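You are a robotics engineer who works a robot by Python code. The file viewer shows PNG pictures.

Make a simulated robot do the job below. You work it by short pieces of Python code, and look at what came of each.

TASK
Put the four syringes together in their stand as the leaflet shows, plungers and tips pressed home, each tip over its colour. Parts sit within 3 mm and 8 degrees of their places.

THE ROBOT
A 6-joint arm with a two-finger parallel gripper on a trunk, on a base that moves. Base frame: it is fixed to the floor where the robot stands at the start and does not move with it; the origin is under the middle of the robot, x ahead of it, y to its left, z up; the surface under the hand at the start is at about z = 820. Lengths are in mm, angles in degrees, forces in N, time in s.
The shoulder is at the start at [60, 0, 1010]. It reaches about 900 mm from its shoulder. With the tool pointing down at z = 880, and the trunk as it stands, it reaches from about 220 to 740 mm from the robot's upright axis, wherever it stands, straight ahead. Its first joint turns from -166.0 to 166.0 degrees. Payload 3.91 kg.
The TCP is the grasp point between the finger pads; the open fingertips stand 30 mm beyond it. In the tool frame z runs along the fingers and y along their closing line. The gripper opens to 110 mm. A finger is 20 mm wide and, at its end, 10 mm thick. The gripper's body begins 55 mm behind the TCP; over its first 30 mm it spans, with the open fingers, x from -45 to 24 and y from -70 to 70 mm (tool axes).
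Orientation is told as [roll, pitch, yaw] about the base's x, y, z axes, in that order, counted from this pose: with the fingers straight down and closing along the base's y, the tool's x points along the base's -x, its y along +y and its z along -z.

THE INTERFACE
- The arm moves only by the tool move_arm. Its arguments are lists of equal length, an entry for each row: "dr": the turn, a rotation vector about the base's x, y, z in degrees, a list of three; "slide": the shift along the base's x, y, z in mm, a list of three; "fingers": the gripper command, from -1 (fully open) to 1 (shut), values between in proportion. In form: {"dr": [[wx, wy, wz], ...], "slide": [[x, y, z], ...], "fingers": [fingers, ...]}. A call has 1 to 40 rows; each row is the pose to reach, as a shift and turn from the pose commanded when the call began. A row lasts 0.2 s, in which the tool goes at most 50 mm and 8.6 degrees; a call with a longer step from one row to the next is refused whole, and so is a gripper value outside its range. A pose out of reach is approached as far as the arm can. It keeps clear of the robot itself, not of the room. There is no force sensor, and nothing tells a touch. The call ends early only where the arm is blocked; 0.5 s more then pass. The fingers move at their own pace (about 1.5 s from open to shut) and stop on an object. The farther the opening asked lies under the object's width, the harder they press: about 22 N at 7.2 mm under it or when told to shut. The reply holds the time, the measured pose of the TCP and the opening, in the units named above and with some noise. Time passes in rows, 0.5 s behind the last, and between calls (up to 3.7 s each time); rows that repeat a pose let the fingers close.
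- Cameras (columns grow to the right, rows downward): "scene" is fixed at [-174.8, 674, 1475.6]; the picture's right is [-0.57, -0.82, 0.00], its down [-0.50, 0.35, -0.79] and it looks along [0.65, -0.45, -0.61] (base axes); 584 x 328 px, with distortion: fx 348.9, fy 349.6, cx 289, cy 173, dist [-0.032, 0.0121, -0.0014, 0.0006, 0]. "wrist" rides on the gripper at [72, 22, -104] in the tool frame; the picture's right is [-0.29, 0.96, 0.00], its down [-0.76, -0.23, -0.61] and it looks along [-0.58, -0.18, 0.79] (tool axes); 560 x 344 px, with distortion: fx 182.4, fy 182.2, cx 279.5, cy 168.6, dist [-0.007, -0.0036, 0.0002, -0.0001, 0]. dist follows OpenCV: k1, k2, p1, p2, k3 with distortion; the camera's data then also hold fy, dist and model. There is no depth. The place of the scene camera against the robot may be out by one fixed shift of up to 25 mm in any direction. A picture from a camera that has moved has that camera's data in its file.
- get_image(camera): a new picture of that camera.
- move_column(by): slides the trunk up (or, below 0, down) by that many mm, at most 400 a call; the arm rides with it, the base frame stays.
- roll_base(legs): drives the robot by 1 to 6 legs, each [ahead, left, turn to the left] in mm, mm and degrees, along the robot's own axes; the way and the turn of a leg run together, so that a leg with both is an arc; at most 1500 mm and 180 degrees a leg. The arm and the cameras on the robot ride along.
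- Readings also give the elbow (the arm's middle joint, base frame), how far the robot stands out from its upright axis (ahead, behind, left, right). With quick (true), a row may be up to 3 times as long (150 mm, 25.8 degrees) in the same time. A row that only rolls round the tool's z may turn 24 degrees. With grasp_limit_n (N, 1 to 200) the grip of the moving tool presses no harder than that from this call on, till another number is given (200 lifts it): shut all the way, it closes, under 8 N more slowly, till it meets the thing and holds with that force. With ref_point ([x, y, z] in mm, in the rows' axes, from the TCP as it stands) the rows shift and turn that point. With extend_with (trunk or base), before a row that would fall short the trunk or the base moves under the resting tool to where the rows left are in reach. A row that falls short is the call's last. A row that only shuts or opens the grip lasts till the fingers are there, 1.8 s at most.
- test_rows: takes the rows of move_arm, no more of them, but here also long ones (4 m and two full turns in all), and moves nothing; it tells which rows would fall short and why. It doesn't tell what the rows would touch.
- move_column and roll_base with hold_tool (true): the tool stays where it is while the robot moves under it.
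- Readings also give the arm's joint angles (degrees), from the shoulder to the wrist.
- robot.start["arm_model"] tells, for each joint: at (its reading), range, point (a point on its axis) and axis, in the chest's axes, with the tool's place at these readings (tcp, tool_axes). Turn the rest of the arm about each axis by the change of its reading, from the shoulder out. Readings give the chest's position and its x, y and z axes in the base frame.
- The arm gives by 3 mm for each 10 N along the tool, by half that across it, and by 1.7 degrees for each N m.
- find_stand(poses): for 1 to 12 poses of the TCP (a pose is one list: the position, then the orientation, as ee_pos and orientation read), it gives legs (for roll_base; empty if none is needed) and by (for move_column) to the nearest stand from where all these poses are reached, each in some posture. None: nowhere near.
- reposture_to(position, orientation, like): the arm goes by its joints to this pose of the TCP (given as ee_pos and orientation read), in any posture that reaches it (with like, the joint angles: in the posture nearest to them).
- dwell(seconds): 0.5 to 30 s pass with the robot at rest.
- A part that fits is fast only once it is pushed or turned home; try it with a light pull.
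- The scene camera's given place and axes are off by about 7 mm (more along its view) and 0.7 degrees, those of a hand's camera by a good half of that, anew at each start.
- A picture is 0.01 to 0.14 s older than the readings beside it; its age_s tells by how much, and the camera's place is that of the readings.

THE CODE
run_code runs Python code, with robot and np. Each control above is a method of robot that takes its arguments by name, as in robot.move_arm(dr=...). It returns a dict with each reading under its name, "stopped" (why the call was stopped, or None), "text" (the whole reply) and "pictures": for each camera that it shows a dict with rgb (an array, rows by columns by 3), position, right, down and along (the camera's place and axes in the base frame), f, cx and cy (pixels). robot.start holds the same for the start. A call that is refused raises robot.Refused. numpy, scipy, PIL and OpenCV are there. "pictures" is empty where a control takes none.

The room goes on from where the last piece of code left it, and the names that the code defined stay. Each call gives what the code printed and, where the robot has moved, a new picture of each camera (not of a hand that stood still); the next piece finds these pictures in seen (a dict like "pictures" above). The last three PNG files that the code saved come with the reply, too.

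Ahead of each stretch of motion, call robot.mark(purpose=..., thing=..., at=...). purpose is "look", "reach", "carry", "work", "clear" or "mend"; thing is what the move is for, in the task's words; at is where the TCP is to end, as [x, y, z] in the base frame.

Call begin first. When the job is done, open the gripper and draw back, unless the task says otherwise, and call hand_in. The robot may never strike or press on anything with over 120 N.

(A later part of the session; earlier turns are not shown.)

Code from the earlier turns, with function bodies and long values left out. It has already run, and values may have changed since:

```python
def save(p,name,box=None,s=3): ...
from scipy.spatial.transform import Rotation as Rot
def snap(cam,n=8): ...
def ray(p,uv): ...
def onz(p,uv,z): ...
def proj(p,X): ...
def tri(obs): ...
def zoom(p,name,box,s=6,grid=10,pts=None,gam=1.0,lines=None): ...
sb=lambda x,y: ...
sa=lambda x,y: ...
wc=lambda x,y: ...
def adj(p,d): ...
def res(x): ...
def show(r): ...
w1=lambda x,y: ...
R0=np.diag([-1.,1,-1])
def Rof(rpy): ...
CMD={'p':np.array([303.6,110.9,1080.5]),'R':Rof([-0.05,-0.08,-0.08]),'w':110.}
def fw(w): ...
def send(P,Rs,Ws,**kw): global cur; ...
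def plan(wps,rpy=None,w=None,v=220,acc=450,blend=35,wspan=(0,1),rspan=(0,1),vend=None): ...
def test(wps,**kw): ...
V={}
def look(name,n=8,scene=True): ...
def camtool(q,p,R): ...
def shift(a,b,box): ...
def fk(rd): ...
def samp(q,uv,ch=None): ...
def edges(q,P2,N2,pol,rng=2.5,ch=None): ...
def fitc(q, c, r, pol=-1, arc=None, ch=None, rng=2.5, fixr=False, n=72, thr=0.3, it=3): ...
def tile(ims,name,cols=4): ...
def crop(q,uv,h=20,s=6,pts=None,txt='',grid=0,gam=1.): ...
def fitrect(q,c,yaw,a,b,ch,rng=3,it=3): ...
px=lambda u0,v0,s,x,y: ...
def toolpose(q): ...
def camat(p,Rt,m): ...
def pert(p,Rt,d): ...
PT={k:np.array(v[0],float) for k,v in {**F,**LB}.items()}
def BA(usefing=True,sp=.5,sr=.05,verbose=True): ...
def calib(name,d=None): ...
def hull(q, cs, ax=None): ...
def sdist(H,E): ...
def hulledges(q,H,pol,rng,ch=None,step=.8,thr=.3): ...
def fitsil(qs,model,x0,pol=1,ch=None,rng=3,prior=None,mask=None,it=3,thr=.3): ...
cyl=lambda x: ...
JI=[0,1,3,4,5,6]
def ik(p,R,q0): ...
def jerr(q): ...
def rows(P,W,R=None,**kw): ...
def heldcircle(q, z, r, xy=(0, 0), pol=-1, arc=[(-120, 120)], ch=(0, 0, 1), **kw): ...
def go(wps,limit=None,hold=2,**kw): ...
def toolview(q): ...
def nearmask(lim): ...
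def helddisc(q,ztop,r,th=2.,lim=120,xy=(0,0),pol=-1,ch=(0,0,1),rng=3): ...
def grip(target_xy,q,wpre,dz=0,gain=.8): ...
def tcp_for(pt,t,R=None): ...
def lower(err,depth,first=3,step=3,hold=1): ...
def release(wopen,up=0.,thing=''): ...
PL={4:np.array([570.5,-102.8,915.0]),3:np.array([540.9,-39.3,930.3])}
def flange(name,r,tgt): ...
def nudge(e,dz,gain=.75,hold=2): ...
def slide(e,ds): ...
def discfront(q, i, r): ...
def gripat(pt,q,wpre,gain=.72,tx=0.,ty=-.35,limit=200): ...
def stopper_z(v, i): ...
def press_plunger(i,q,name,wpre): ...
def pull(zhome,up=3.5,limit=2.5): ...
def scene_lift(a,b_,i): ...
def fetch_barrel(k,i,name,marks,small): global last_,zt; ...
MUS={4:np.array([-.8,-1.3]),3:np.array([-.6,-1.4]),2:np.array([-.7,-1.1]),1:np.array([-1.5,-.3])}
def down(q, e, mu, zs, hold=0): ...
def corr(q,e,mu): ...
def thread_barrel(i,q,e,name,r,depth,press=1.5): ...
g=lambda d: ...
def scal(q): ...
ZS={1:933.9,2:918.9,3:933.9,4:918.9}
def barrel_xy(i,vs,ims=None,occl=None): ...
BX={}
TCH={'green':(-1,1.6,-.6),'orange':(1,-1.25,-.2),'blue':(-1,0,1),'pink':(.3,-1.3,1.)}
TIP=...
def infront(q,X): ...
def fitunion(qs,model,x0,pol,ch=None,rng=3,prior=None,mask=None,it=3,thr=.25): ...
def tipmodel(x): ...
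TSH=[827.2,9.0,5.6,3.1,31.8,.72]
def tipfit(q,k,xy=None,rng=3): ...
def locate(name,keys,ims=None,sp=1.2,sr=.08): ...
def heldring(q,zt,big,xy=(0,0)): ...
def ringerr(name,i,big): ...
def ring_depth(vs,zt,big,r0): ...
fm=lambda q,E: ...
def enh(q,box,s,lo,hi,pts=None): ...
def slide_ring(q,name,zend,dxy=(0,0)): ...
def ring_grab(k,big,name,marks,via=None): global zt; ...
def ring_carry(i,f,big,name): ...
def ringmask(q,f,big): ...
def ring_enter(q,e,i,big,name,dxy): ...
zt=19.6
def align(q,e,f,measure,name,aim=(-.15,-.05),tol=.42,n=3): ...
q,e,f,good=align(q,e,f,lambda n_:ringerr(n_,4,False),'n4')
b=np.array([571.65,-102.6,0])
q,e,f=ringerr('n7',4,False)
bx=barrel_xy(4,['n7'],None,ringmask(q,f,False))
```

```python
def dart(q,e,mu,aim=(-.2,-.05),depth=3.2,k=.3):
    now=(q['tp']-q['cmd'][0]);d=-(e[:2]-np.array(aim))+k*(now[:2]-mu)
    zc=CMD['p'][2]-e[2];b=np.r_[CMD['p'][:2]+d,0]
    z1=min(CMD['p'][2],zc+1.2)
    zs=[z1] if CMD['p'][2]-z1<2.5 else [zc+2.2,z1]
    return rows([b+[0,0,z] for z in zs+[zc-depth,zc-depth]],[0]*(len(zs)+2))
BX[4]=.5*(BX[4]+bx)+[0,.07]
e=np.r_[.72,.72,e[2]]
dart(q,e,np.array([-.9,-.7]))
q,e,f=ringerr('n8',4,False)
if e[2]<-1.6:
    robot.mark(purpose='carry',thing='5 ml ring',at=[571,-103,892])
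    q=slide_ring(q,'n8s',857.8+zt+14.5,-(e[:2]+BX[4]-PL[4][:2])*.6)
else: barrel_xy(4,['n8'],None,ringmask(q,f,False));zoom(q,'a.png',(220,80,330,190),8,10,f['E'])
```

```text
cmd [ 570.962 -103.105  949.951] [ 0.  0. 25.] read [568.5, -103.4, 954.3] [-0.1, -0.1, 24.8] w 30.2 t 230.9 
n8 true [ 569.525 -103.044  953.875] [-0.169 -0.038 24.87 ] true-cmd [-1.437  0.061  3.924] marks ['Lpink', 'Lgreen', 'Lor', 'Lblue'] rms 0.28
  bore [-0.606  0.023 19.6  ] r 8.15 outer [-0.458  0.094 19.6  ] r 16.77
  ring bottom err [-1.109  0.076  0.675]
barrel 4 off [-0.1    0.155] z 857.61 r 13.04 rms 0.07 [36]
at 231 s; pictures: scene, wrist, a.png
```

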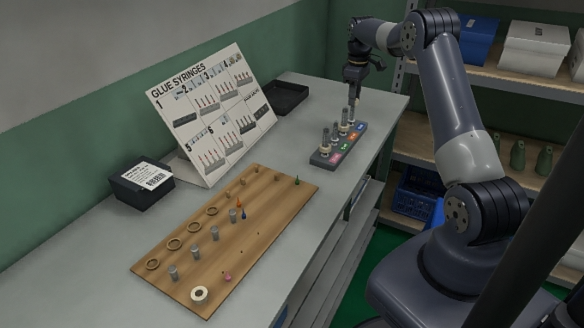

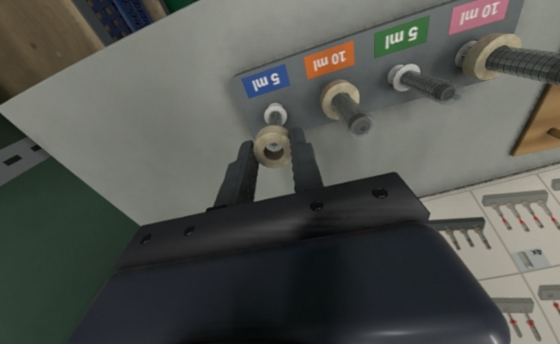

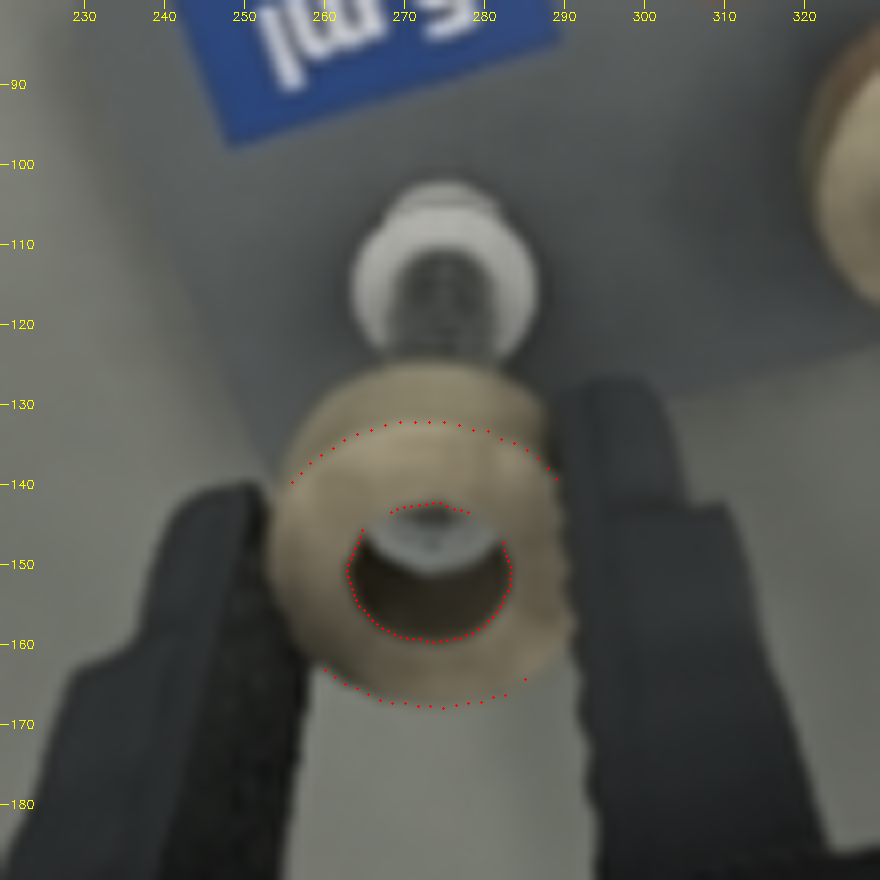

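```python
np.set_printoptions(precision=2,suppress=True,linewidth=200)
prev=None;JD=[]
for v in V:
    q=V[v]
    if 'cur' not in q or 'tp' not in q or v in('a2','a2b','l5b'):continue
    j=np.array(q['cur']['joint angles']);x=ik(*q['cmd'],j);xt=ik(q['tp'],Rot.from_matrix(q['tR']@R0),j)
    d=x-prev if prev is not None else x*0;prev=x
    JD.append((v,q['cur']['t'],d,xt-x,q['tp']-q['cmd'][0],j[JI]-xt,np.array(q['cur']['chest position'])))
    if v[0] in'fhklmn': print('%-4s %.1f'%(v,q['cur']['t']),'dq',np.clip(d[:5],-9,9),'err',(xt-x)[:5],'xyz',q['tp']-q['cmd'][0],'enc',(j[JI]-xt)[:5],q['cur']['chest position'])
```

```text
1 -0.74  0.15 -0.04  0.13] xyz [-0.6  -1.17  7.09] enc [ 0.11 -0.18  0.19 -0.04 -0.05] [-62.6, 121.0, 1010.8]
f7   75.6 dq [-0.   -0.49 -0.55  0.    1.04] err [ 0.09  0.15 -0.07 -0.06  0.01] xyz [-0.33 -1.14 -1.25] enc [ 0.13 -0.58  0.56 -0.01 -0.17] [-61.6, 120.6, 1010.5]
f8   76.4 dq [-0.   -0.15 -0.19  0.    0.34] err [ 0.06 -0.13  0.46 -0.15 -0.52] xyz [-0.78 -0.88 -1.25] enc [ 0.07 -0.45  0.51  0.07 -0.07] [-62.1, 121.2, 1008.2]
f9   77.0 dq [ 0.24  0.19 -0.36  0.    0.17] err [-0.01  0.05 -0.07  0.12  0.22] xyz [-0.3   0.64 -0.2 ] enc [ 0.09 -0.52  0.61  0.   -0.19] [-62.3, 121.5, 1008.2]
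f10  78.4 dq [-0.19  0.68  1.41 -0.   -2.09] err [ 0.02 -1.01 -0.07 -0.15  0.51] xyz [-0.11 -0.73 11.17] enc [ 0.15 -0.14  0.2   0.07 -0.09] [-64.0, 121.7, 1010.8]
f11  79.6 dq [-0.   -0.89 -1.    0.    1.89] err [ 0.04  0.11 -0.16 -0.09  0.1 ] xyz [ 0.   -0.86 -0.28] enc [ 0.13 -0.46  0.49  0.02 -0.07] [-62.1, 120.5, 1010.2]
h1   112.4 dq [ 9.  9. -9.  0.  9.] err [ 0.02 -0.18  0.36 -0.23 -0.05] xyz [-1.73 -0.49 -0.12] enc [ 0.06 -0.4   0.53  0.06 -0.15] [-63.3, 120.7, 1010.9]
h2   114.0 dq [ 0.02  0.15 -0.28  0.    0.14] err [ 0.01 -0.05 -0.03 -0.34  0.35] xyz [-1.41 -0.89  0.7 ] enc [ 0.15 -0.38  0.51  0.07 -0.19] [-63.3, 120.7, 1010.9]
h3   117.3 dq [-9.   -9.    9.    0.   -3.36] err [-0.02  0.05 -0.11 -0.25  0.32] xyz [-0.67 -0.53  0.11] enc [ 0.13 -0.2   0.14  0.08  0.1 ] [-63.5, 121.1, 1010.9]
h4   119.1 dq [ 0.1   0.58  1.09 -0.   -1.67] err [ 0.06  0.03 -0.06 -0.22  0.22] xyz [-0.67 -1.17  0.09] enc [ 0.15 -0.26  0.21  0.05  0.07] [-63.5, 121.1, 1010.9]
h4p  121.4 dq [-0.01  4.    3.99 -0.   -7.99] err [ 0.08 -0.18 -0.45 -0.22  0.83] xyz [-0.04 -1.44  3.99] enc [ 0.14 -0.25  0.31  0.14 -0.05] [-63.0, 120.6, 1010.0]
h4l  122.7 dq [-0.   -0.58 -0.42  0.    1.  ] err [ 0.13  0.27 -0.16 -0.11  0.1 ] xyz [-0.02 -1.55 -1.68] enc [ 0.09 -0.43  0.34  0.04 -0.03] [-60.9, 121.8, 1009.2]
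h5   127.0 dq [ 9.  9. -9.  0.  9.] err [ 0.05  0.09 -0.4  -0.24  0.45] xyz [-0.13 -1.36  1.26] enc [ 0.03 -0.38  0.42  0.06 -0.07] [-60.7, 121.4, 1009.2]
h5p  129.6 dq [-0.02  0.21  0.72 -0.   -0.92] err [ 0.14 -0.31 -0.54  0.    0.87] xyz [-0.27 -1.51  6.38] enc [ 0.15 -0.18  0.25  0.12  0.03] [-61.3, 121.7, 1009.4]
h5l  131.3 dq [-0.   -0.64 -0.74  0.    1.38] err [ 0.21  0.11 -0.02  0.04  0.08] xyz [-1.07 -1.82 -1.09] enc [ 0.08 -0.47  0.56 -0.02 -0.26] [-60.7, 121.4, 1009.3]
h6   132.6 dq [-0.03 -0.57 -1.04  0.    1.61] err [ 0.16  0.31 -0.26  0.02  0.15] xyz [-0.24 -1.69 -1.83] enc [ 0.06 -0.49  0.54  0.   -0.14] [-60.7, 121.4, 1009.2]
h7p  134.5 dq [ 0.04  1.28  1.93 -0.   -3.21] err [ 0.2  -0.51 -0.53  0.06  0.96] xyz [-0.52 -1.86  8.43] enc [ 0.09 -0.16  0.37  0.06 -0.14] [-63.2, 120.3, 1009.3]
h7l  136.5 dq [-0.  -0.7 -0.8  0.   1.5] err [ 0.17  0.24 -0.29  0.04  0.14] xyz [ 0.06 -1.8  -0.89] enc [ 0.12 -0.5   0.64 -0.01 -0.21] [-61.9, 122.4, 1008.7]
k1   171.1 dq [-9.    2.44  0.45  0.01 -2.87] err [ 0.2  -0.32  0.43  0.14  0.04] xyz [-1.46 -2.23  0.9 ] enc [ 0.08 -0.49  0.55 -0.03 -0.12] [-62.3, 122.9, 1009.9]
k2   172.6 dq [-0.1   0.08 -0.15  0.    0.07] err [ 0.15 -0.11  0.22 -0.    0.18] xyz [-1.01 -2.1  -0.08] enc [ 0.03 -0.48  0.41  0.02 -0.03] [-62.3, 123.0, 1009.9]
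k3   175.7 dq [ 9.   -9.    9.   -0.01  6.21] err [ 0.37  0.01 -0.32 -0.01  0.58] xyz [-0.52 -3.2   1.74] enc [ 0.07 -0.28  0.25 -0.06 -0.04] [-63.1, 121.5, 1009.7]
k3b  176.8 dq [-0.03  0.26  0.26 -0.   -0.51] err [ 0.2  -0.05 -0.06 -0.11  0.27] xyz [-0.78 -2.04  0.71] enc [ 0.17 -0.28  0.13  0.03  0.18] [-63.2, 121.5, 1009.7]
k4   178.1 dq [-0.02  0.47  0.91 -0.   -1.38] err [ 0.17  0.04 -0.21 -0.12  0.48] xyz [-0.64 -1.78  0.8 ] enc [ 0.22 -0.34  0.27  0.04 -0.05] [-63.1, 121.5, 1009.7]
k4p  180.4 dq [ 0.02  4.82  5.34 -0.   -9.  ] err [ 0.16 -0.31  0.05 -0.16  0.43] xyz [-1.63 -1.75  2.34] enc [ 0.2  -0.31  0.27  0.09 -0.05] [-63.2, 121.6, 1009.8]
l1   184.2 dq [-9.    9.   -2.04  0.01 -7.66] err [ 0.22 -0.03  0.61  0.22 -0.22] xyz [-2.75 -2.62 -2.48] enc [ 0.11 -0.39  0.46  0.   -0.14] [-62.0, 122.9, 1009.6]
l2   185.6 dq [-0.08  0.15 -0.29  0.    0.14] err [ 0.11 -0.35  0.83  0.   -0.56] xyz [-2.45 -2.15 -0.65] enc [ 0.1  -0.32  0.33  0.12 -0.04] [-62.0, 122.9, 1009.6]
l3   189.4 dq [ 9.   -0.79 -9.   -0.01  9.  ] err [-0.04 -0.03 -0.31 -0.24  0.51] xyz [-0.34 -0.37  2.01] enc [ 0.13 -0.35  0.52  0.07 -0.15] [-62.7, 121.1, 1009.0]
l4   190.7 dq [ 0.05  0.41  0.79 -0.   -1.2 ] err [ 0.01  0.2  -0.32 -0.2   0.39] xyz [-0.02 -0.79 -0.14] enc [ 0.12 -0.49  0.55  0.02 -0.23] [-62.7, 121.1, 1009.0]
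l5   192.0 dq [-0.04  0.55  0.53 -0.   -1.08] err [-0.14 -0.35 -0.39 -0.4   0.81] xyz [-0.47  0.11  5.66] enc [ 0.11 -0.19  0.18  0.02 -0.06] [-63.1, 121.4, 1009.9]
l6   193.3 dq [ 0.05 -0.51 -0.5   0.    1.  ] err [ 0.03  0.09 -0.2  -0.2   0.33] xyz [-0.45 -0.84  0.22] enc [ 0.2  -0.42  0.58  0.02 -0.18] [-61.6, 121.0, 1009.7]
l7   194.4 dq [-0.01  0.34  0.44 -0.   -0.78] err [ 0.02  0.02 -0.05 -0.16  0.26] xyz [-0.84 -0.57  0.08] enc [ 0.11 -0.39  0.4  -0.02 -0.13] [-61.6, 121.0, 1009.7]
l8   196.8 dq [-0.04  4.98  4.41 -0.   -9.  ] err [ 0.05 -0.09 -0.01 -0.17  0.25] xyz [-0.9  -0.83  0.99] enc [ 0.12 -0.36  0.44  0.09 -0.13] [-61.8, 121.1, 1009.8]
m1   201.8 dq [-9.   -9.    9.    0.01 -9.  ] err [-0.   -0.06  0.17  0.27  0.07] xyz [-1.6   0.08 -0.24] enc [ 0.17 -0.37  0.3   0.15  0.08] [-63.0, 122.6, 1011.6]
m2   204.1 dq [ 0.11 -0.05  0.13 -0.   -0.08] err [-0.06  0.02 -0.15  0.14  0.51] xyz [-1.04  0.45  0.44] enc [ 0.21 -0.4   0.39  0.08 -0.09] [-63.1, 122.6, 1011.7]
m3   206.8 dq [ 9.   -4.59 -9.   -0.    9.  ] err [ 0.22 -0.06  0.2  -0.1  -0.01] xyz [-1.28 -2.12 -0.53] enc [ 0.13 -0.42  0.42  0.02 -0.13] [-62.1, 122.0, 1010.5]
m4   208.3 dq [-0.02  0.62  0.63 -0.   -1.25] err [ 0.17 -0.08  0.22 -0.08 -0.01] xyz [-1.39 -1.61 -0.45] enc [ 0.1  -0.42  0.36  0.01 -0.08] [-62.1, 122.0, 1010.5]
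m5   209.4 dq [-0.01  0.41  0.41 -0.   -0.81] err [ 0.12 -0.19  0.11 -0.1   0.15] xyz [-1.19 -1.27  1.01] enc [ 0.15 -0.32  0.26  0.02 -0.02] [-62.0, 122.0, 1010.5]
m5s  211.8 dq [-0.    6.18  4.24 -0.   -9.  ] err [ 0.21 -0.31  0.23 -0.13  0.08] xyz [-1.42 -2.1   1.57] enc [ 0.16 -0.27  0.21  0.06  0.06] [-62.2, 122.1, 1010.6]
n1   216.9 dq [-9.    6.95 -6.66  0.02 -0.27] err [-0.24  0.02  0.16 -0.1   0.12] xyz [-2.47 -0.26 -0.9 ] enc [ 0.11 -0.64  0.73  0.1  -0.31] [-62.4, 123.1, 1009.7]
n2   218.6 dq [ 0.09 -0.01  0.12 -0.   -0.11] err [-0.21 -0.02  0.25 -0.15  0.05] xyz [-2.31 -0.7  -0.98] enc [ 0.09 -0.5   0.43  0.05 -0.03] [-62.4, 123.1, 1009.7]
n3   223.7 dq [ 9.    7.69 -9.   -0.02  9.  ] err [ 0.05 -0.51  0.98 -0.04 -0.38] xyz [-2.99  0.41 -0.14] enc [ 0.02 -0.49  0.53 -0.04 -0.02] [-62.6, 121.2, 1010.3]
n4   225.0 dq [ 0.05  0.49  0.46 -0.   -0.94] err [-0.03 -0.07  0.13 -0.1   0.15] xyz [-1.05  0.37  0.06] enc [ 0.15 -0.52  0.72  0.03 -0.31] [-62.5, 121.1, 1010.3]
n4a  225.7 dq [ 0.08  0.07 -0.04 -0.   -0.03] err [ 0.08 -0.09  0.1  -0.09  0.17] xyz [-1.33 -0.71  0.39] enc [ 0.07 -0.47  0.59  0.01 -0.19] [-62.5, 121.1, 1010.3]
n4b  226.4 dq [-0.06  0.01  0.06 -0.   -0.08] err [ 0.12 -0.1   0.03 -0.09  0.24] xyz [-1.43 -1.14  0.84] enc [ 0.08 -0.47  0.59  0.01 -0.19] [-62.5, 121.1, 1010.3]
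n4c  227.1 dq [-0.04  0.01  0.06 -0.   -0.07] err [ 0.12 -0.02 -0.01 -0.07  0.23] xyz [-1.27 -1.15  0.3 ] enc [ 0.13 -0.45  0.67 -0.   -0.21] [-62.5, 121.1, 1010.3]
n5   228.2 dq [-0.    0.2   0.43 -0.   -0.64] err [-0.01 -0.24 -0.2  -0.21  0.54] xyz [-0.85 -0.3   3.73] enc [ 0.07 -0.34  0.53  0.04 -0.18] [-62.9, 121.2, 1010.5]
n6   229.3 dq [ 0.12 -0.02  0.03 -0.   -0.01] err [-0.05 -0.03 -0.56 -0.12  0.82] xyz [-0.1   0.2   3.57] enc [ 0.19 -0.33  0.46  0.05 -0.16] [-62.9, 121.4, 1010.4]
n7   230.2 dq [-0.09 -0.26 -0.32  0.    0.58] err [-0.05  0.07 -0.15 -0.12  0.23] xyz [-0.13  0.18  0.05] enc [ 0.07 -0.38  0.57  0.05 -0.14] [-62.5, 121.1, 1010.3]
n8   230.9 dq [ 0.07  0.11  0.55 -0.   -0.66] err [ 0.01 -0.55  0.35 -0.09  0.05] xyz [-1.44  0.06  3.92] enc [ 0.14 -0.27  0.32  0.12 -0.1 ] [-62.9, 121.3, 1010.5]
at 231 s; pictures: none, as the robot has not moved
```

```python
b=CMD['p'].copy()
rows([np.r_[b[:2]+np.array([1.4,-.25])*s,z] for s,z in((0.1,952.),(.4,952.2),(.7,952.2),(1,952.),(1,951.))],[0]*5)
q,e,f=ringerr('n9',4,False)
barrel_xy(4,['n9'],None,ringmask(q,f,False));zoom(q,'a.png',(220,80,330,190),8,10,f['E'])
```

```text
cmd [ 572.36 -103.36  951.  ] [ 0.  0. 25.] read [571.5, -104.1, 951.1] [0.2, 0.3, 24.8] w 30.2 t 232.2 
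n9 true [ 571.63 -103.4   951.08] [ 0.04  0.28 24.86] true-cmd [-0.74 -0.05  0.08] marks ['Lgreen', 'Lor', 'Lblue'] rms 0.21
  bore [-0.61  0.02 19.6 ] r 8.16 outer [-0.49  0.06 19.6 ] r 16.79
  ring bottom err [ 0.8  -0.26 -2.12]
barrel 4 off [ 0.56 -0.21] z 857.61 r 12.96 rms 0.02 [37]
at 232 s; pictures: scene, wrist, a.png
```

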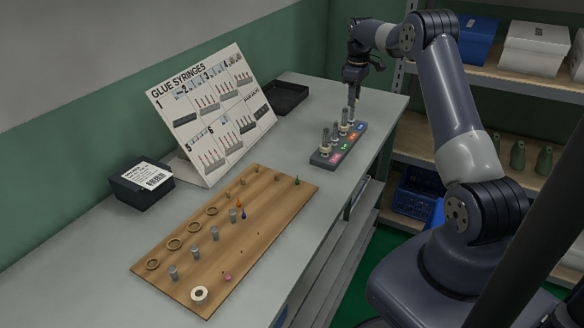

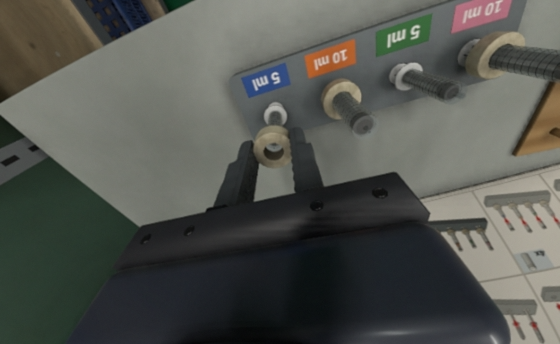

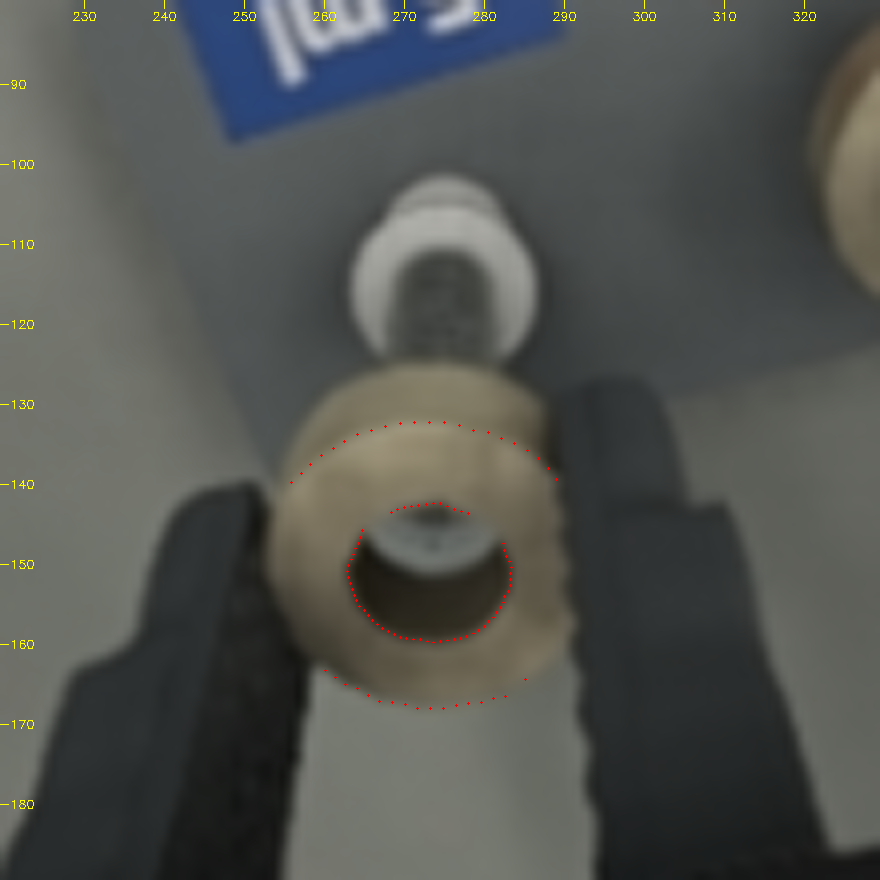

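```python
np.set_printoptions(precision=2,suppress=True,linewidth=170)
robot.mark(purpose='carry',thing='5 ml ring',at=[571,-103,892])
q=slide_ring(q,'n9s',857.8+zt+14.5,(-1.1,.5))
zoom(q['S'],'b.png',(305,70,385,170),8)
```

```text
cmd [ 571.26 -102.86  890.9 ] [ 0.  0. 25.] read [568.9, -104.9, 892.2] [0.1, 0.2, 24.8] w 30.2 t 234.3 
n9s true [ 570.27 -104.33  892.45] [ 0.    0.09 24.86] true-cmd [-0.99 -1.48  1.55] marks ['Lgreen', 'Lor', 'Lblue'] rms 0.12
at 234 s; pictures: scene, wrist, a.png, b.png
```

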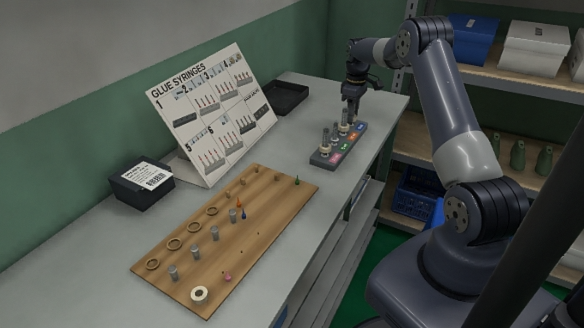

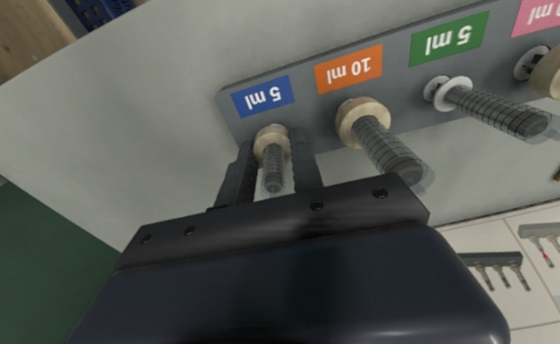

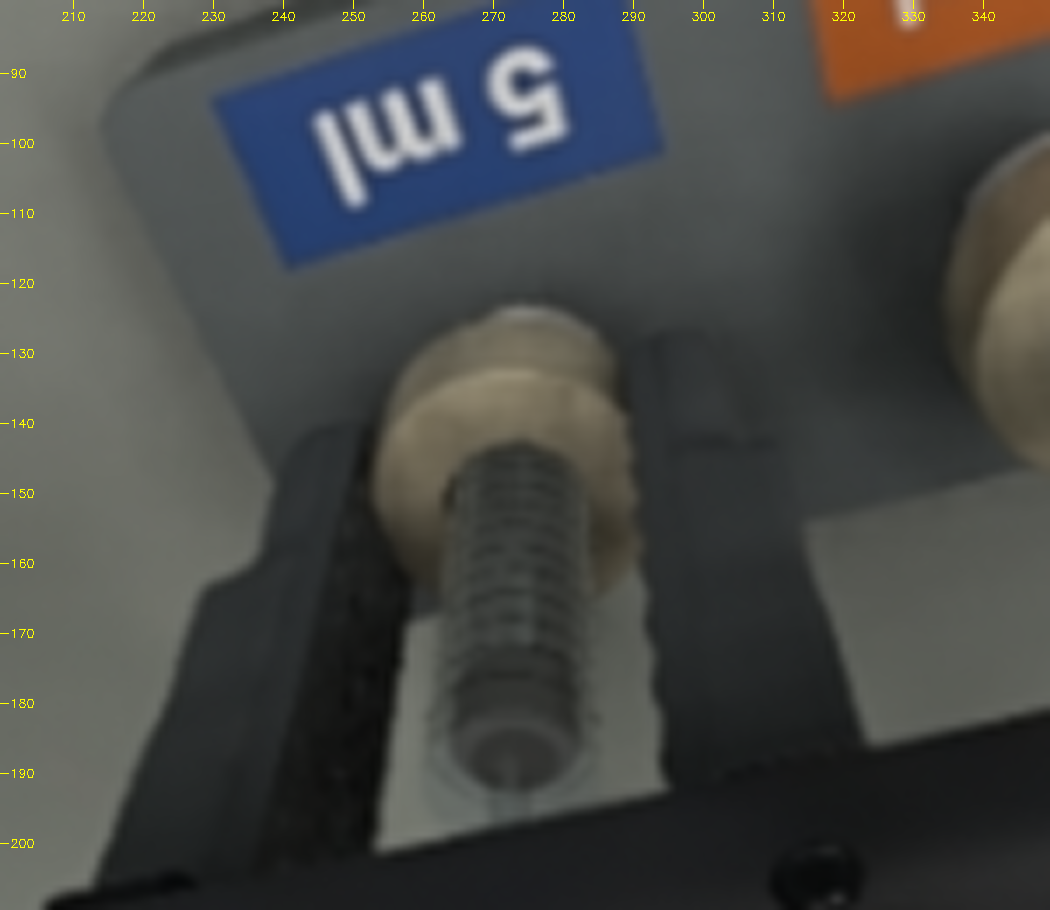

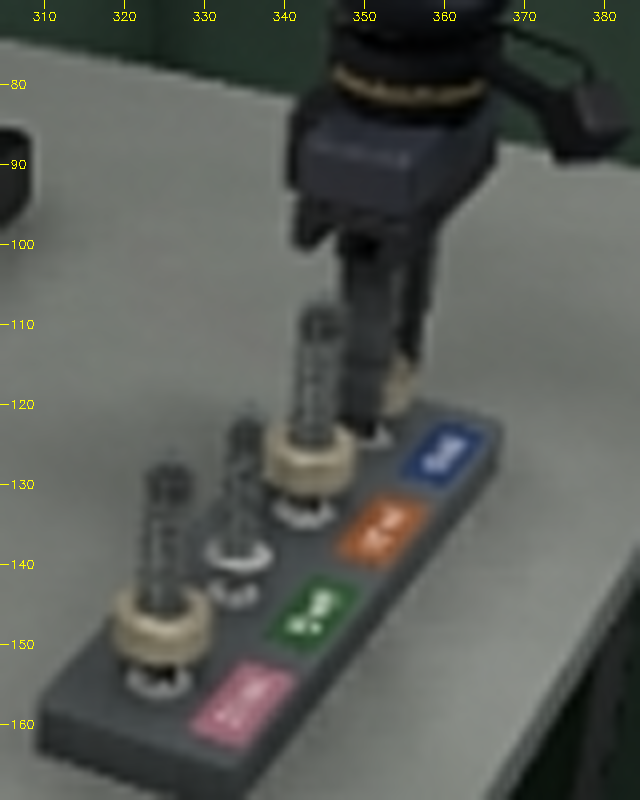

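```python
x,E,e_=tipfit(V['n1'],'pink');print(x,e_);TIP['pink']=x;PT['tpink']=np.r_[x,838.]
robot.mark(purpose='clear',thing='5 ml ring',at=[571,-103,990])
release(43,1)
q,f=ring_grab('ringD',False,'o',['tpink'],via=np.array([20,-45]))
```

```text
[259.31 530.33] 0.20166046460855624
cmd [ 571.26 -102.86  891.9 ] [ 0.  0. 25.] read [570.5, -104.8, 892.5] [0.2, 0.3, 24.8] w 43.4 t 235.2 
cmd [256.22 597.6  862.5 ] [ 0.  0. 25.] read [254.9, 595.9, 862.0] [0.1, 0.1, 24.7] w 50.2 t 241.3 
o1 true [255.37 596.12 861.02] [ 0.08  0.01 24.8 ] true-cmd [-0.85 -1.49 -1.48] marks ['tpink', 'ringD'] rms 0.05
in tool [ 0.9   0.27 19.42] r 16.661978810262816 16.614895090175775
cmd [255.58 597.59 861.76] [ 0.  0. 25.] read [253.2, 595.2, 861.0] [0.0, 0.2, 24.8] w 31.6 t 243.0 
o2 true [254.26 596.88 862.28] [-0.02  0.06 24.73] true-cmd [-1.32 -0.7   0.53] marks ['tpink'] rms 0.07
  bore [-0.48 -0.32 20.68] r 8.10 outer [-0.22 -0.26 20.68] r 16.88
  bore [-0.48 -0.32 20.68] r 8.10 outer [-0.22 -0.26 20.68] r 16.88
zt pre 19.42 post 20.68 by radius 18.70
at 243 s; pictures: scene, wrist, b.png
```

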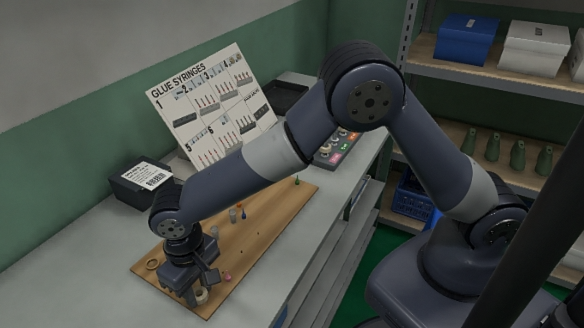

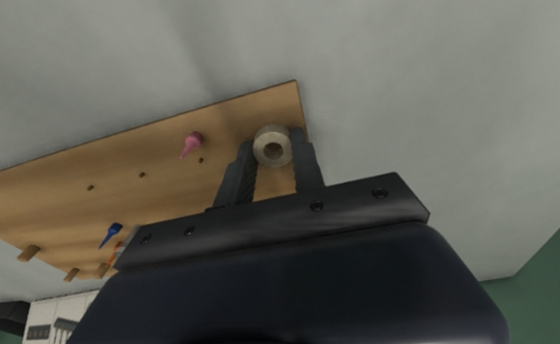

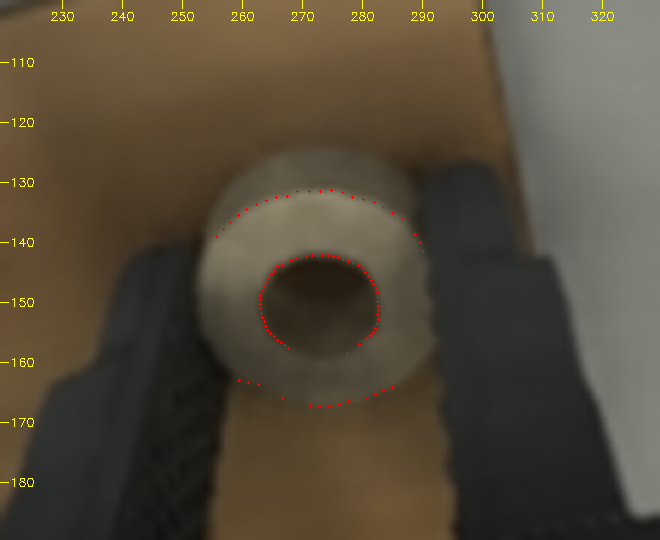

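```python
zt=19.8
q,f=ring_carry(2,f,False,'o3')
zt=.6*ring_depth(['o3'],zt,False,16.8)+.4*19.6;print('zt',zt);f=heldring(q,zt,False)
barrel_xy(2,['o3'],None,ringmask(q,f,False));BX[2]=barrel_xy(2,['l3','l4','l8','m3','m5s','n4','n9s','o3'],None,ringmask(q,f,False))
t=(f['t']*2+f['bore'])/3;e=q['tp']+q['tR']@(t+[0,0,14.7])-np.r_[BX[2],ZS[2]];print('err',e)
z0=q['tp'][2]-e[2];assert np.linalg.norm(e[:2])<4
now=(q['tp']-q['cmd'][0])[:2]
down(q,e+[.1,0,0],.3*now+.7*MUS[2],[z0+h for h in(9,6.5,4.5,3,2.3)],hold=1)
q,e,f=ringerr('o4',2,False)
zoom(q,'a.png',(190,60,370,200),7,10,f['E'])
```

```text
cmd [511.49  24.74 964.88] [ 0.  0. 25.] read [508.8, 22.8, 967.2] [0.0, 0.2, 24.8] w 30.4 t 247.9 
o3 true [509.68  23.9  967.11] [ 0.03  0.13 24.81] true-cmd [-1.81 -0.85  2.22] marks ['Lpink', 'Lgreen', 'Lor', 'Lblue'] rms 0.14
  bore [ 0.38  0.06 19.8 ] r 8.14 outer [ 0.6  0.2 19.8] r 16.62
  bore [ 0.38  0.06 19.8 ] r 8.14 outer [ 0.6  0.2 19.8] r 16.62
zt 20.5283563286531
  bore [-0.04 -0.1  20.53] r 8.19 outer [ 0.18  0.05 20.53] r 16.72
barrel 2 off [ 0.07 -0.42] z 857.61 r 12.95 rms 0.02 [34]
barrel 2 off [-0.08 -0.39] z 858.12 r 12.79 rms 0.10 [34, 35, 53, 30, 34, 43, 67, 33]
err [-1.62  0.32 12.98]
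cmd [512.43  24.56 956.03] [ 0.  0. 25.] read [511.1, 25.2, 955.8] [-0.1, 0.3, 24.8] w 30.4 t 249.2 
o4 true [512.    24.62 955.69] [ 0.02  0.04 24.8 ] true-cmd [-0.42  0.06 -0.33] marks ['Lpink', 'Lgreen', 'Lor', 'Lblue'] rms 0.16
  bore [ 0.01 -0.08 20.53] r 8.20 outer [ 0.18  0.07 20.53] r 16.73
  ring bottom err [0.73 1.06 1.57]
at 249 s; pictures: scene, wrist, a.png
```

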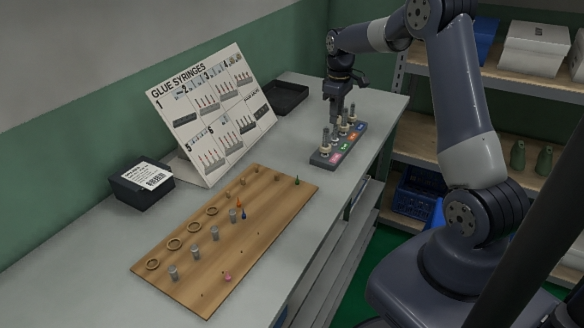

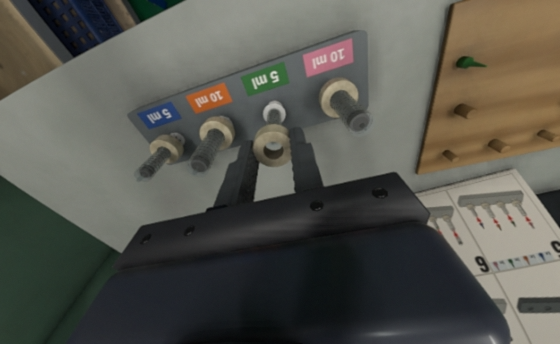

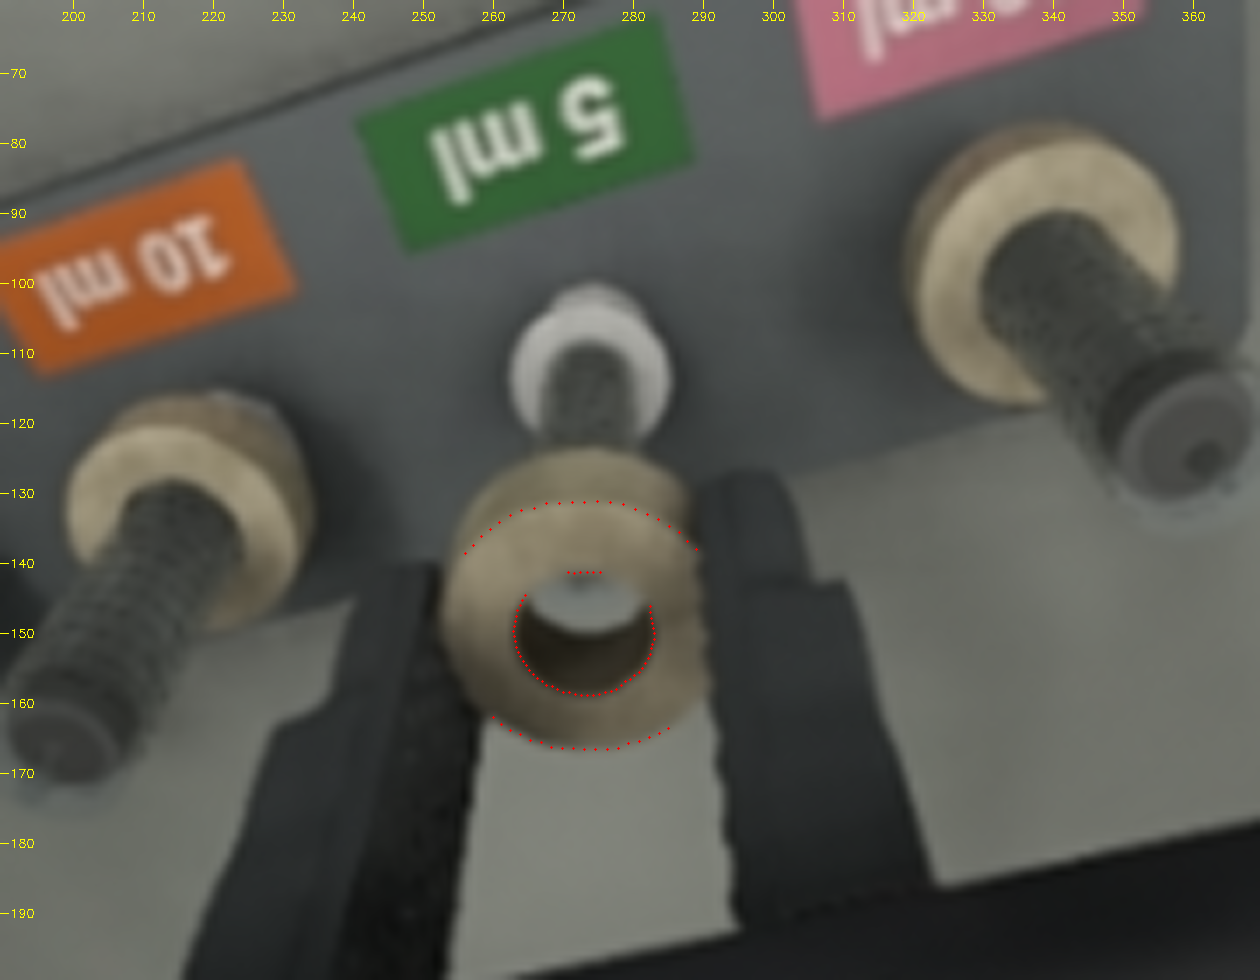

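```python
def sweep(q,e,zc=None,over=1.5,beyond=.35,final=2.8,mu=None):
    # e: offset of the held part from its place; zc: commanded height of first touch
    now=(q['tp']-q['cmd'][0]);n_=np.linalg.norm(e[:2]);d=-e[:2]*(1+beyond/max(n_,.3))
    if mu is not None:d=d+.3*(now[:2]-mu)
    if zc is None: zc=q['tp'][2]-e[2]
    b=CMD['p'][:2].copy()
    return rows([np.r_[b+d*s,zc-h] for s,h in((.1,over*.5),(.35,over),(.68,over),(1,over),(1,final))],[0]*5)
sweep(q,e,mu=MUS[2])
q,e,f=ringerr('o5',2,False)
if e[2]<-1.6:
    robot.mark(purpose='carry',thing='5 ml ring',at=[511,24,893])
    now=(q['tp']-q['cmd'][0])[:2]
    q=slide_ring(q,'o5s',857.8+zt+14.5,-(e[:2]+BX[2]-PL[2][:2])*.9+.7*(now-MUS[2]))
else: barrel_xy(2,['o5'],None,ringmask(q,f,False));zoom(q,'a.png',(220,80,330,190),8,10,f['E'])
```

```text
cmd [511.58  23.56 951.33] [ 0.  0. 25.] read [510.6, 21.5, 951.4] [0.2, 0.2, 24.7] w 30.4 t 250.7 
o5 true [511.78  22.89 951.05] [ 0.07  0.22 24.79] true-cmd [ 0.2  -0.67 -0.27] marks ['Lpink', 'Lgreen', 'Lor', 'Lblue'] rms 0.10
  bore [-0.06 -0.1  20.53] r 8.16 outer [ 0.17  0.08 20.53] r 16.72
  ring bottom err [ 0.42 -0.67 -3.07]
cmd [511.9   24.81 891.83] [ 0.  0. 25.] read [509.2, 23.5, 893.0] [0.1, 0.1, 24.7] w 30.4 t 252.8 
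o5s true [510.55  23.98 892.58] [-0.04  0.03 24.81] true-cmd [-1.35 -0.83  0.75] marks ['Lpink', 'Lgreen', 'Lor', 'Lblue'] rms 0.10
at 253 s; pictures: scene, wrist, a.png
```

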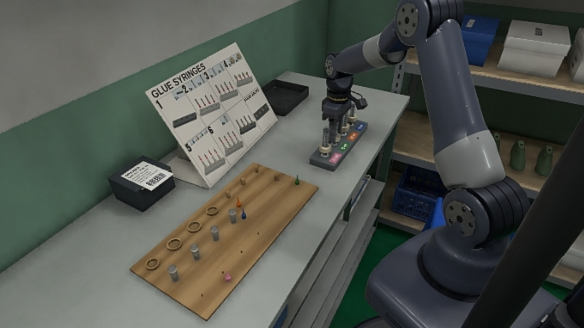

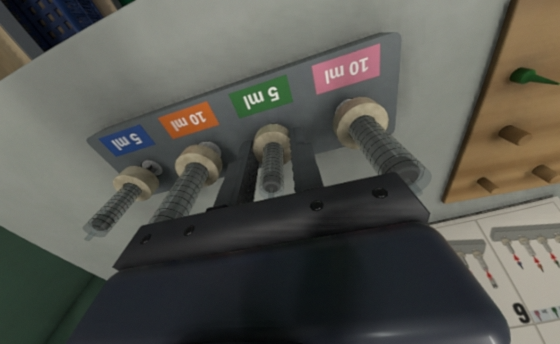

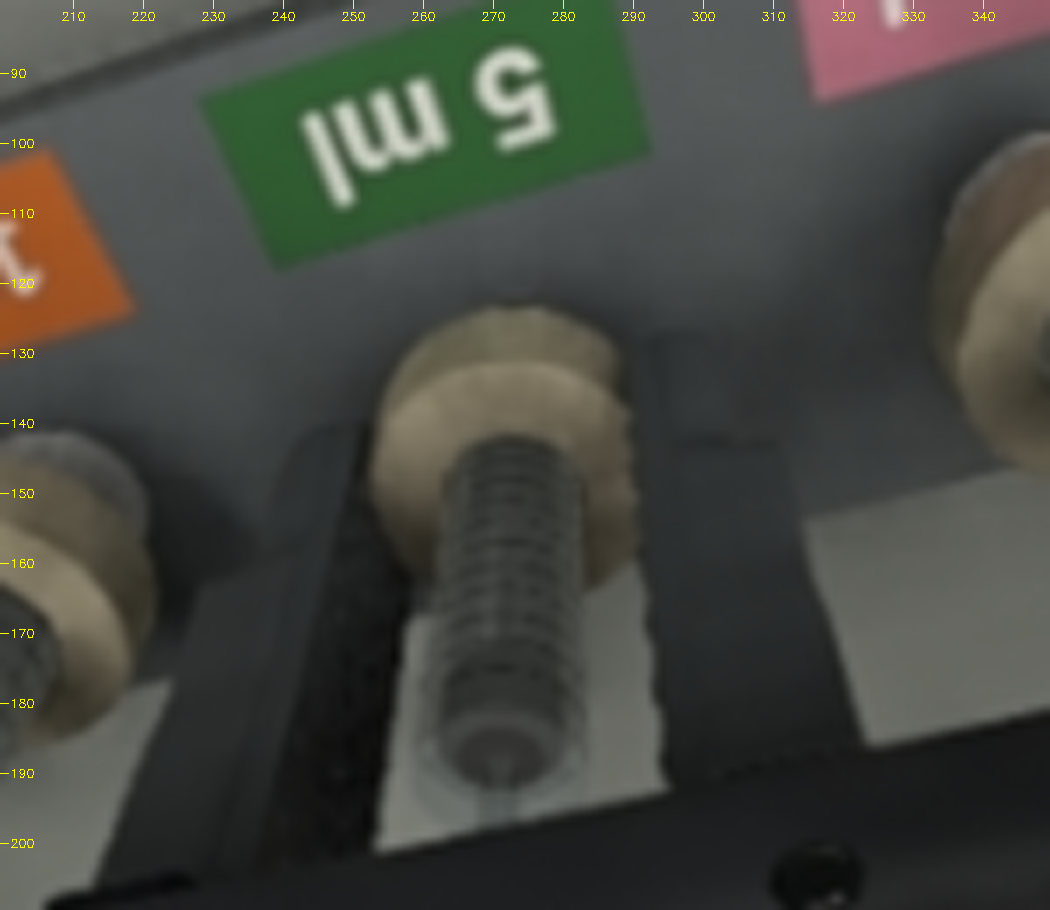

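```python
robot.mark(purpose='clear',thing='5 ml ring',at=[511,24,990])
release(43,.5)
def tip_reach(k,name,marks,yaw=25,zc=1000,via=(5,-40)):
    robot.mark(purpose='reach',thing=k+' tip',at=[*TIP[k],859])
    T=np.r_[TIP[k],862.5]+[1.5,1.3,0]
    P,Rs,Ws=plan([[*CMD['p'][:2],zc],[*(T[:2]+np.array(via)),min(zc,985)],[*T[:2],920],T+[0,0,4]],w=26,blend=30,v=240,wspan=(0.3,.7),rpy=[0,0,yaw],rspan=(.25,.8))
    P+=[T+[0,0,1.5],T,T];Rs+=[Rs[-1]]*3;Ws+=[Ws[-1]]*3;send(P,Rs,Ws)
    look(name);q=locate(name,marks+['t'+k])
    print('in tool',q['tR'].T@(np.r_[TIP[k],827.2]-q['tp']));zoom(q,'a.png',(230,100,320,190),10,10);return q
q=tip_reach('green','p1',['torange','tblue','Lpink','Lgreen'])
```

```text
cmd [511.9   24.81 892.33] [ 0.  0. 25.] read [510.1, 23.6, 891.9] [0.2, 0.3, 24.7] w 42.6 t 254.1 
cmd [432.15 228.36 862.5 ] [ 0.  0. 25.] read [429.3, 227.0, 863.1] [0.0, 0.2, 25.1] w 26.3 t 256.9 
p1 true [430.68 226.8  862.06] [ 0.08  0.13 25.19] true-cmd [-1.47 -1.56 -0.44] marks ['torange', 'tblue', 'Lpink', 'Lgreen', 'tgreen'] rms 0.54
in tool [-0.16  0.2  34.86]
at 257 s; pictures: scene, wrist, a.png
```

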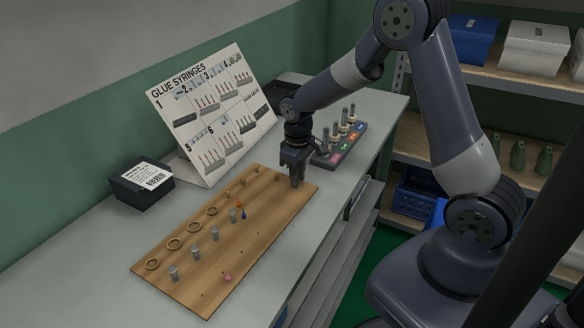

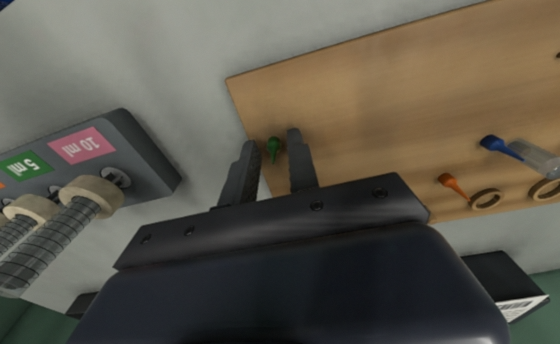

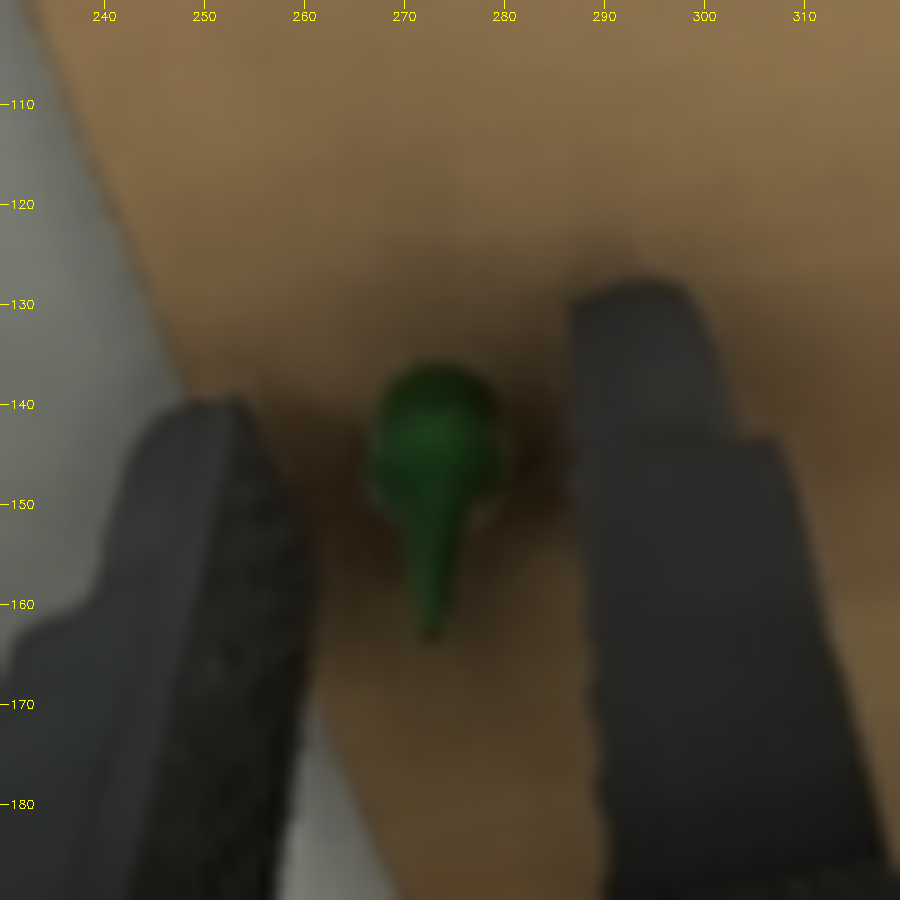

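```python
def tip_grip(k,q,name,marks,zg=858.8):
    global zt
    t_=q['tR'].T@(np.r_[TIP[k],827.2]-q['tp']);assert np.abs(t_[:2]).max()<5
    tgt=np.r_[TIP[k],0]-q['tR']@np.array([0,-.1,0]);off=q['tp'][2]-CMD['p'][2]
    t=np.r_[CMD['p'][:2]+(tgt-q['tp'])[:2]*.7,zg-off*.7]
    rows([t+[0,0,1.2],t,t,t,t,t],[25,22,18,0,0,0],grasp_limit_n=200)
    look(name);q=locate(name,marks);zt=q['tp'][2]-827.2;print('zt',zt);return q
def heldtip(q,k,zt,free=False,ch=None):
    T=toolview(q)
    def model(x):
        z=-(x[4] if free else zt);a=np.array([-x[0],x[1],z]);ax=np.array([-x[2],x[3],1.]);_,h1,r1,r2,h2,r3=TSH
        return [[(a,r1),(a+ax*h1,r1)],[(a+ax*h1,r2),(a+ax*h2,r3)]]
    fh=[hull(T,[(R0@np.array([x_,sg*(q['w']/2+1.+y_),z_]),1e-3) for x_ in(-10,10) for y_ in(0,8) for z_ in(30,-20)]) for sg in(1,)]
    mk=lambda qq,E,x:sdist(fh[0],E)>1.2
    x0=[0,0,0,0]+([zt] if free else [])
    x,Es,e=fitunion([T],model,x0,-1,TCH[k] if ch is None else ch,rng=3,mask=mk,prior=[9,9,.02,.01]+([3] if free else []))
    print('  tip',x[:2],'lean deg',np.degrees(x[2:4]),x[4:],'rms %.2f'%e,len(Es[0]))
    return dict(t=np.r_[x[:2],x[4] if free else zt],E=Es[0],lean=x[2:4])
q=tip_grip('green',q,'p2',['torange','tblue','Lpink','Lgreen'])
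f=heldtip(q,'green',zt);zoom(q,'a.png',(240,115,310,180),14,10,f['E'],gam=.7)
```

```text
cmd [432.1  228.6  859.11] [ 0.  0. 25.] read [430.7, 227.9, 859.1] [0.0, 0.4, 25.2] w 10.9 t 258.8 
p2 true [431.42 227.91 858.54] [ 0.01  0.32 25.2 ] true-cmd [-0.68 -0.68 -0.57] marks ['torange', 'tblue', 'Lpink', 'Lgreen'] rms 0.28
zt 31.33537086434103
  tip [0.85 0.44] lean deg [ 0.14 -0.09] [] rms 0.08 54
at 259 s; pictures: scene, wrist, a.png
```

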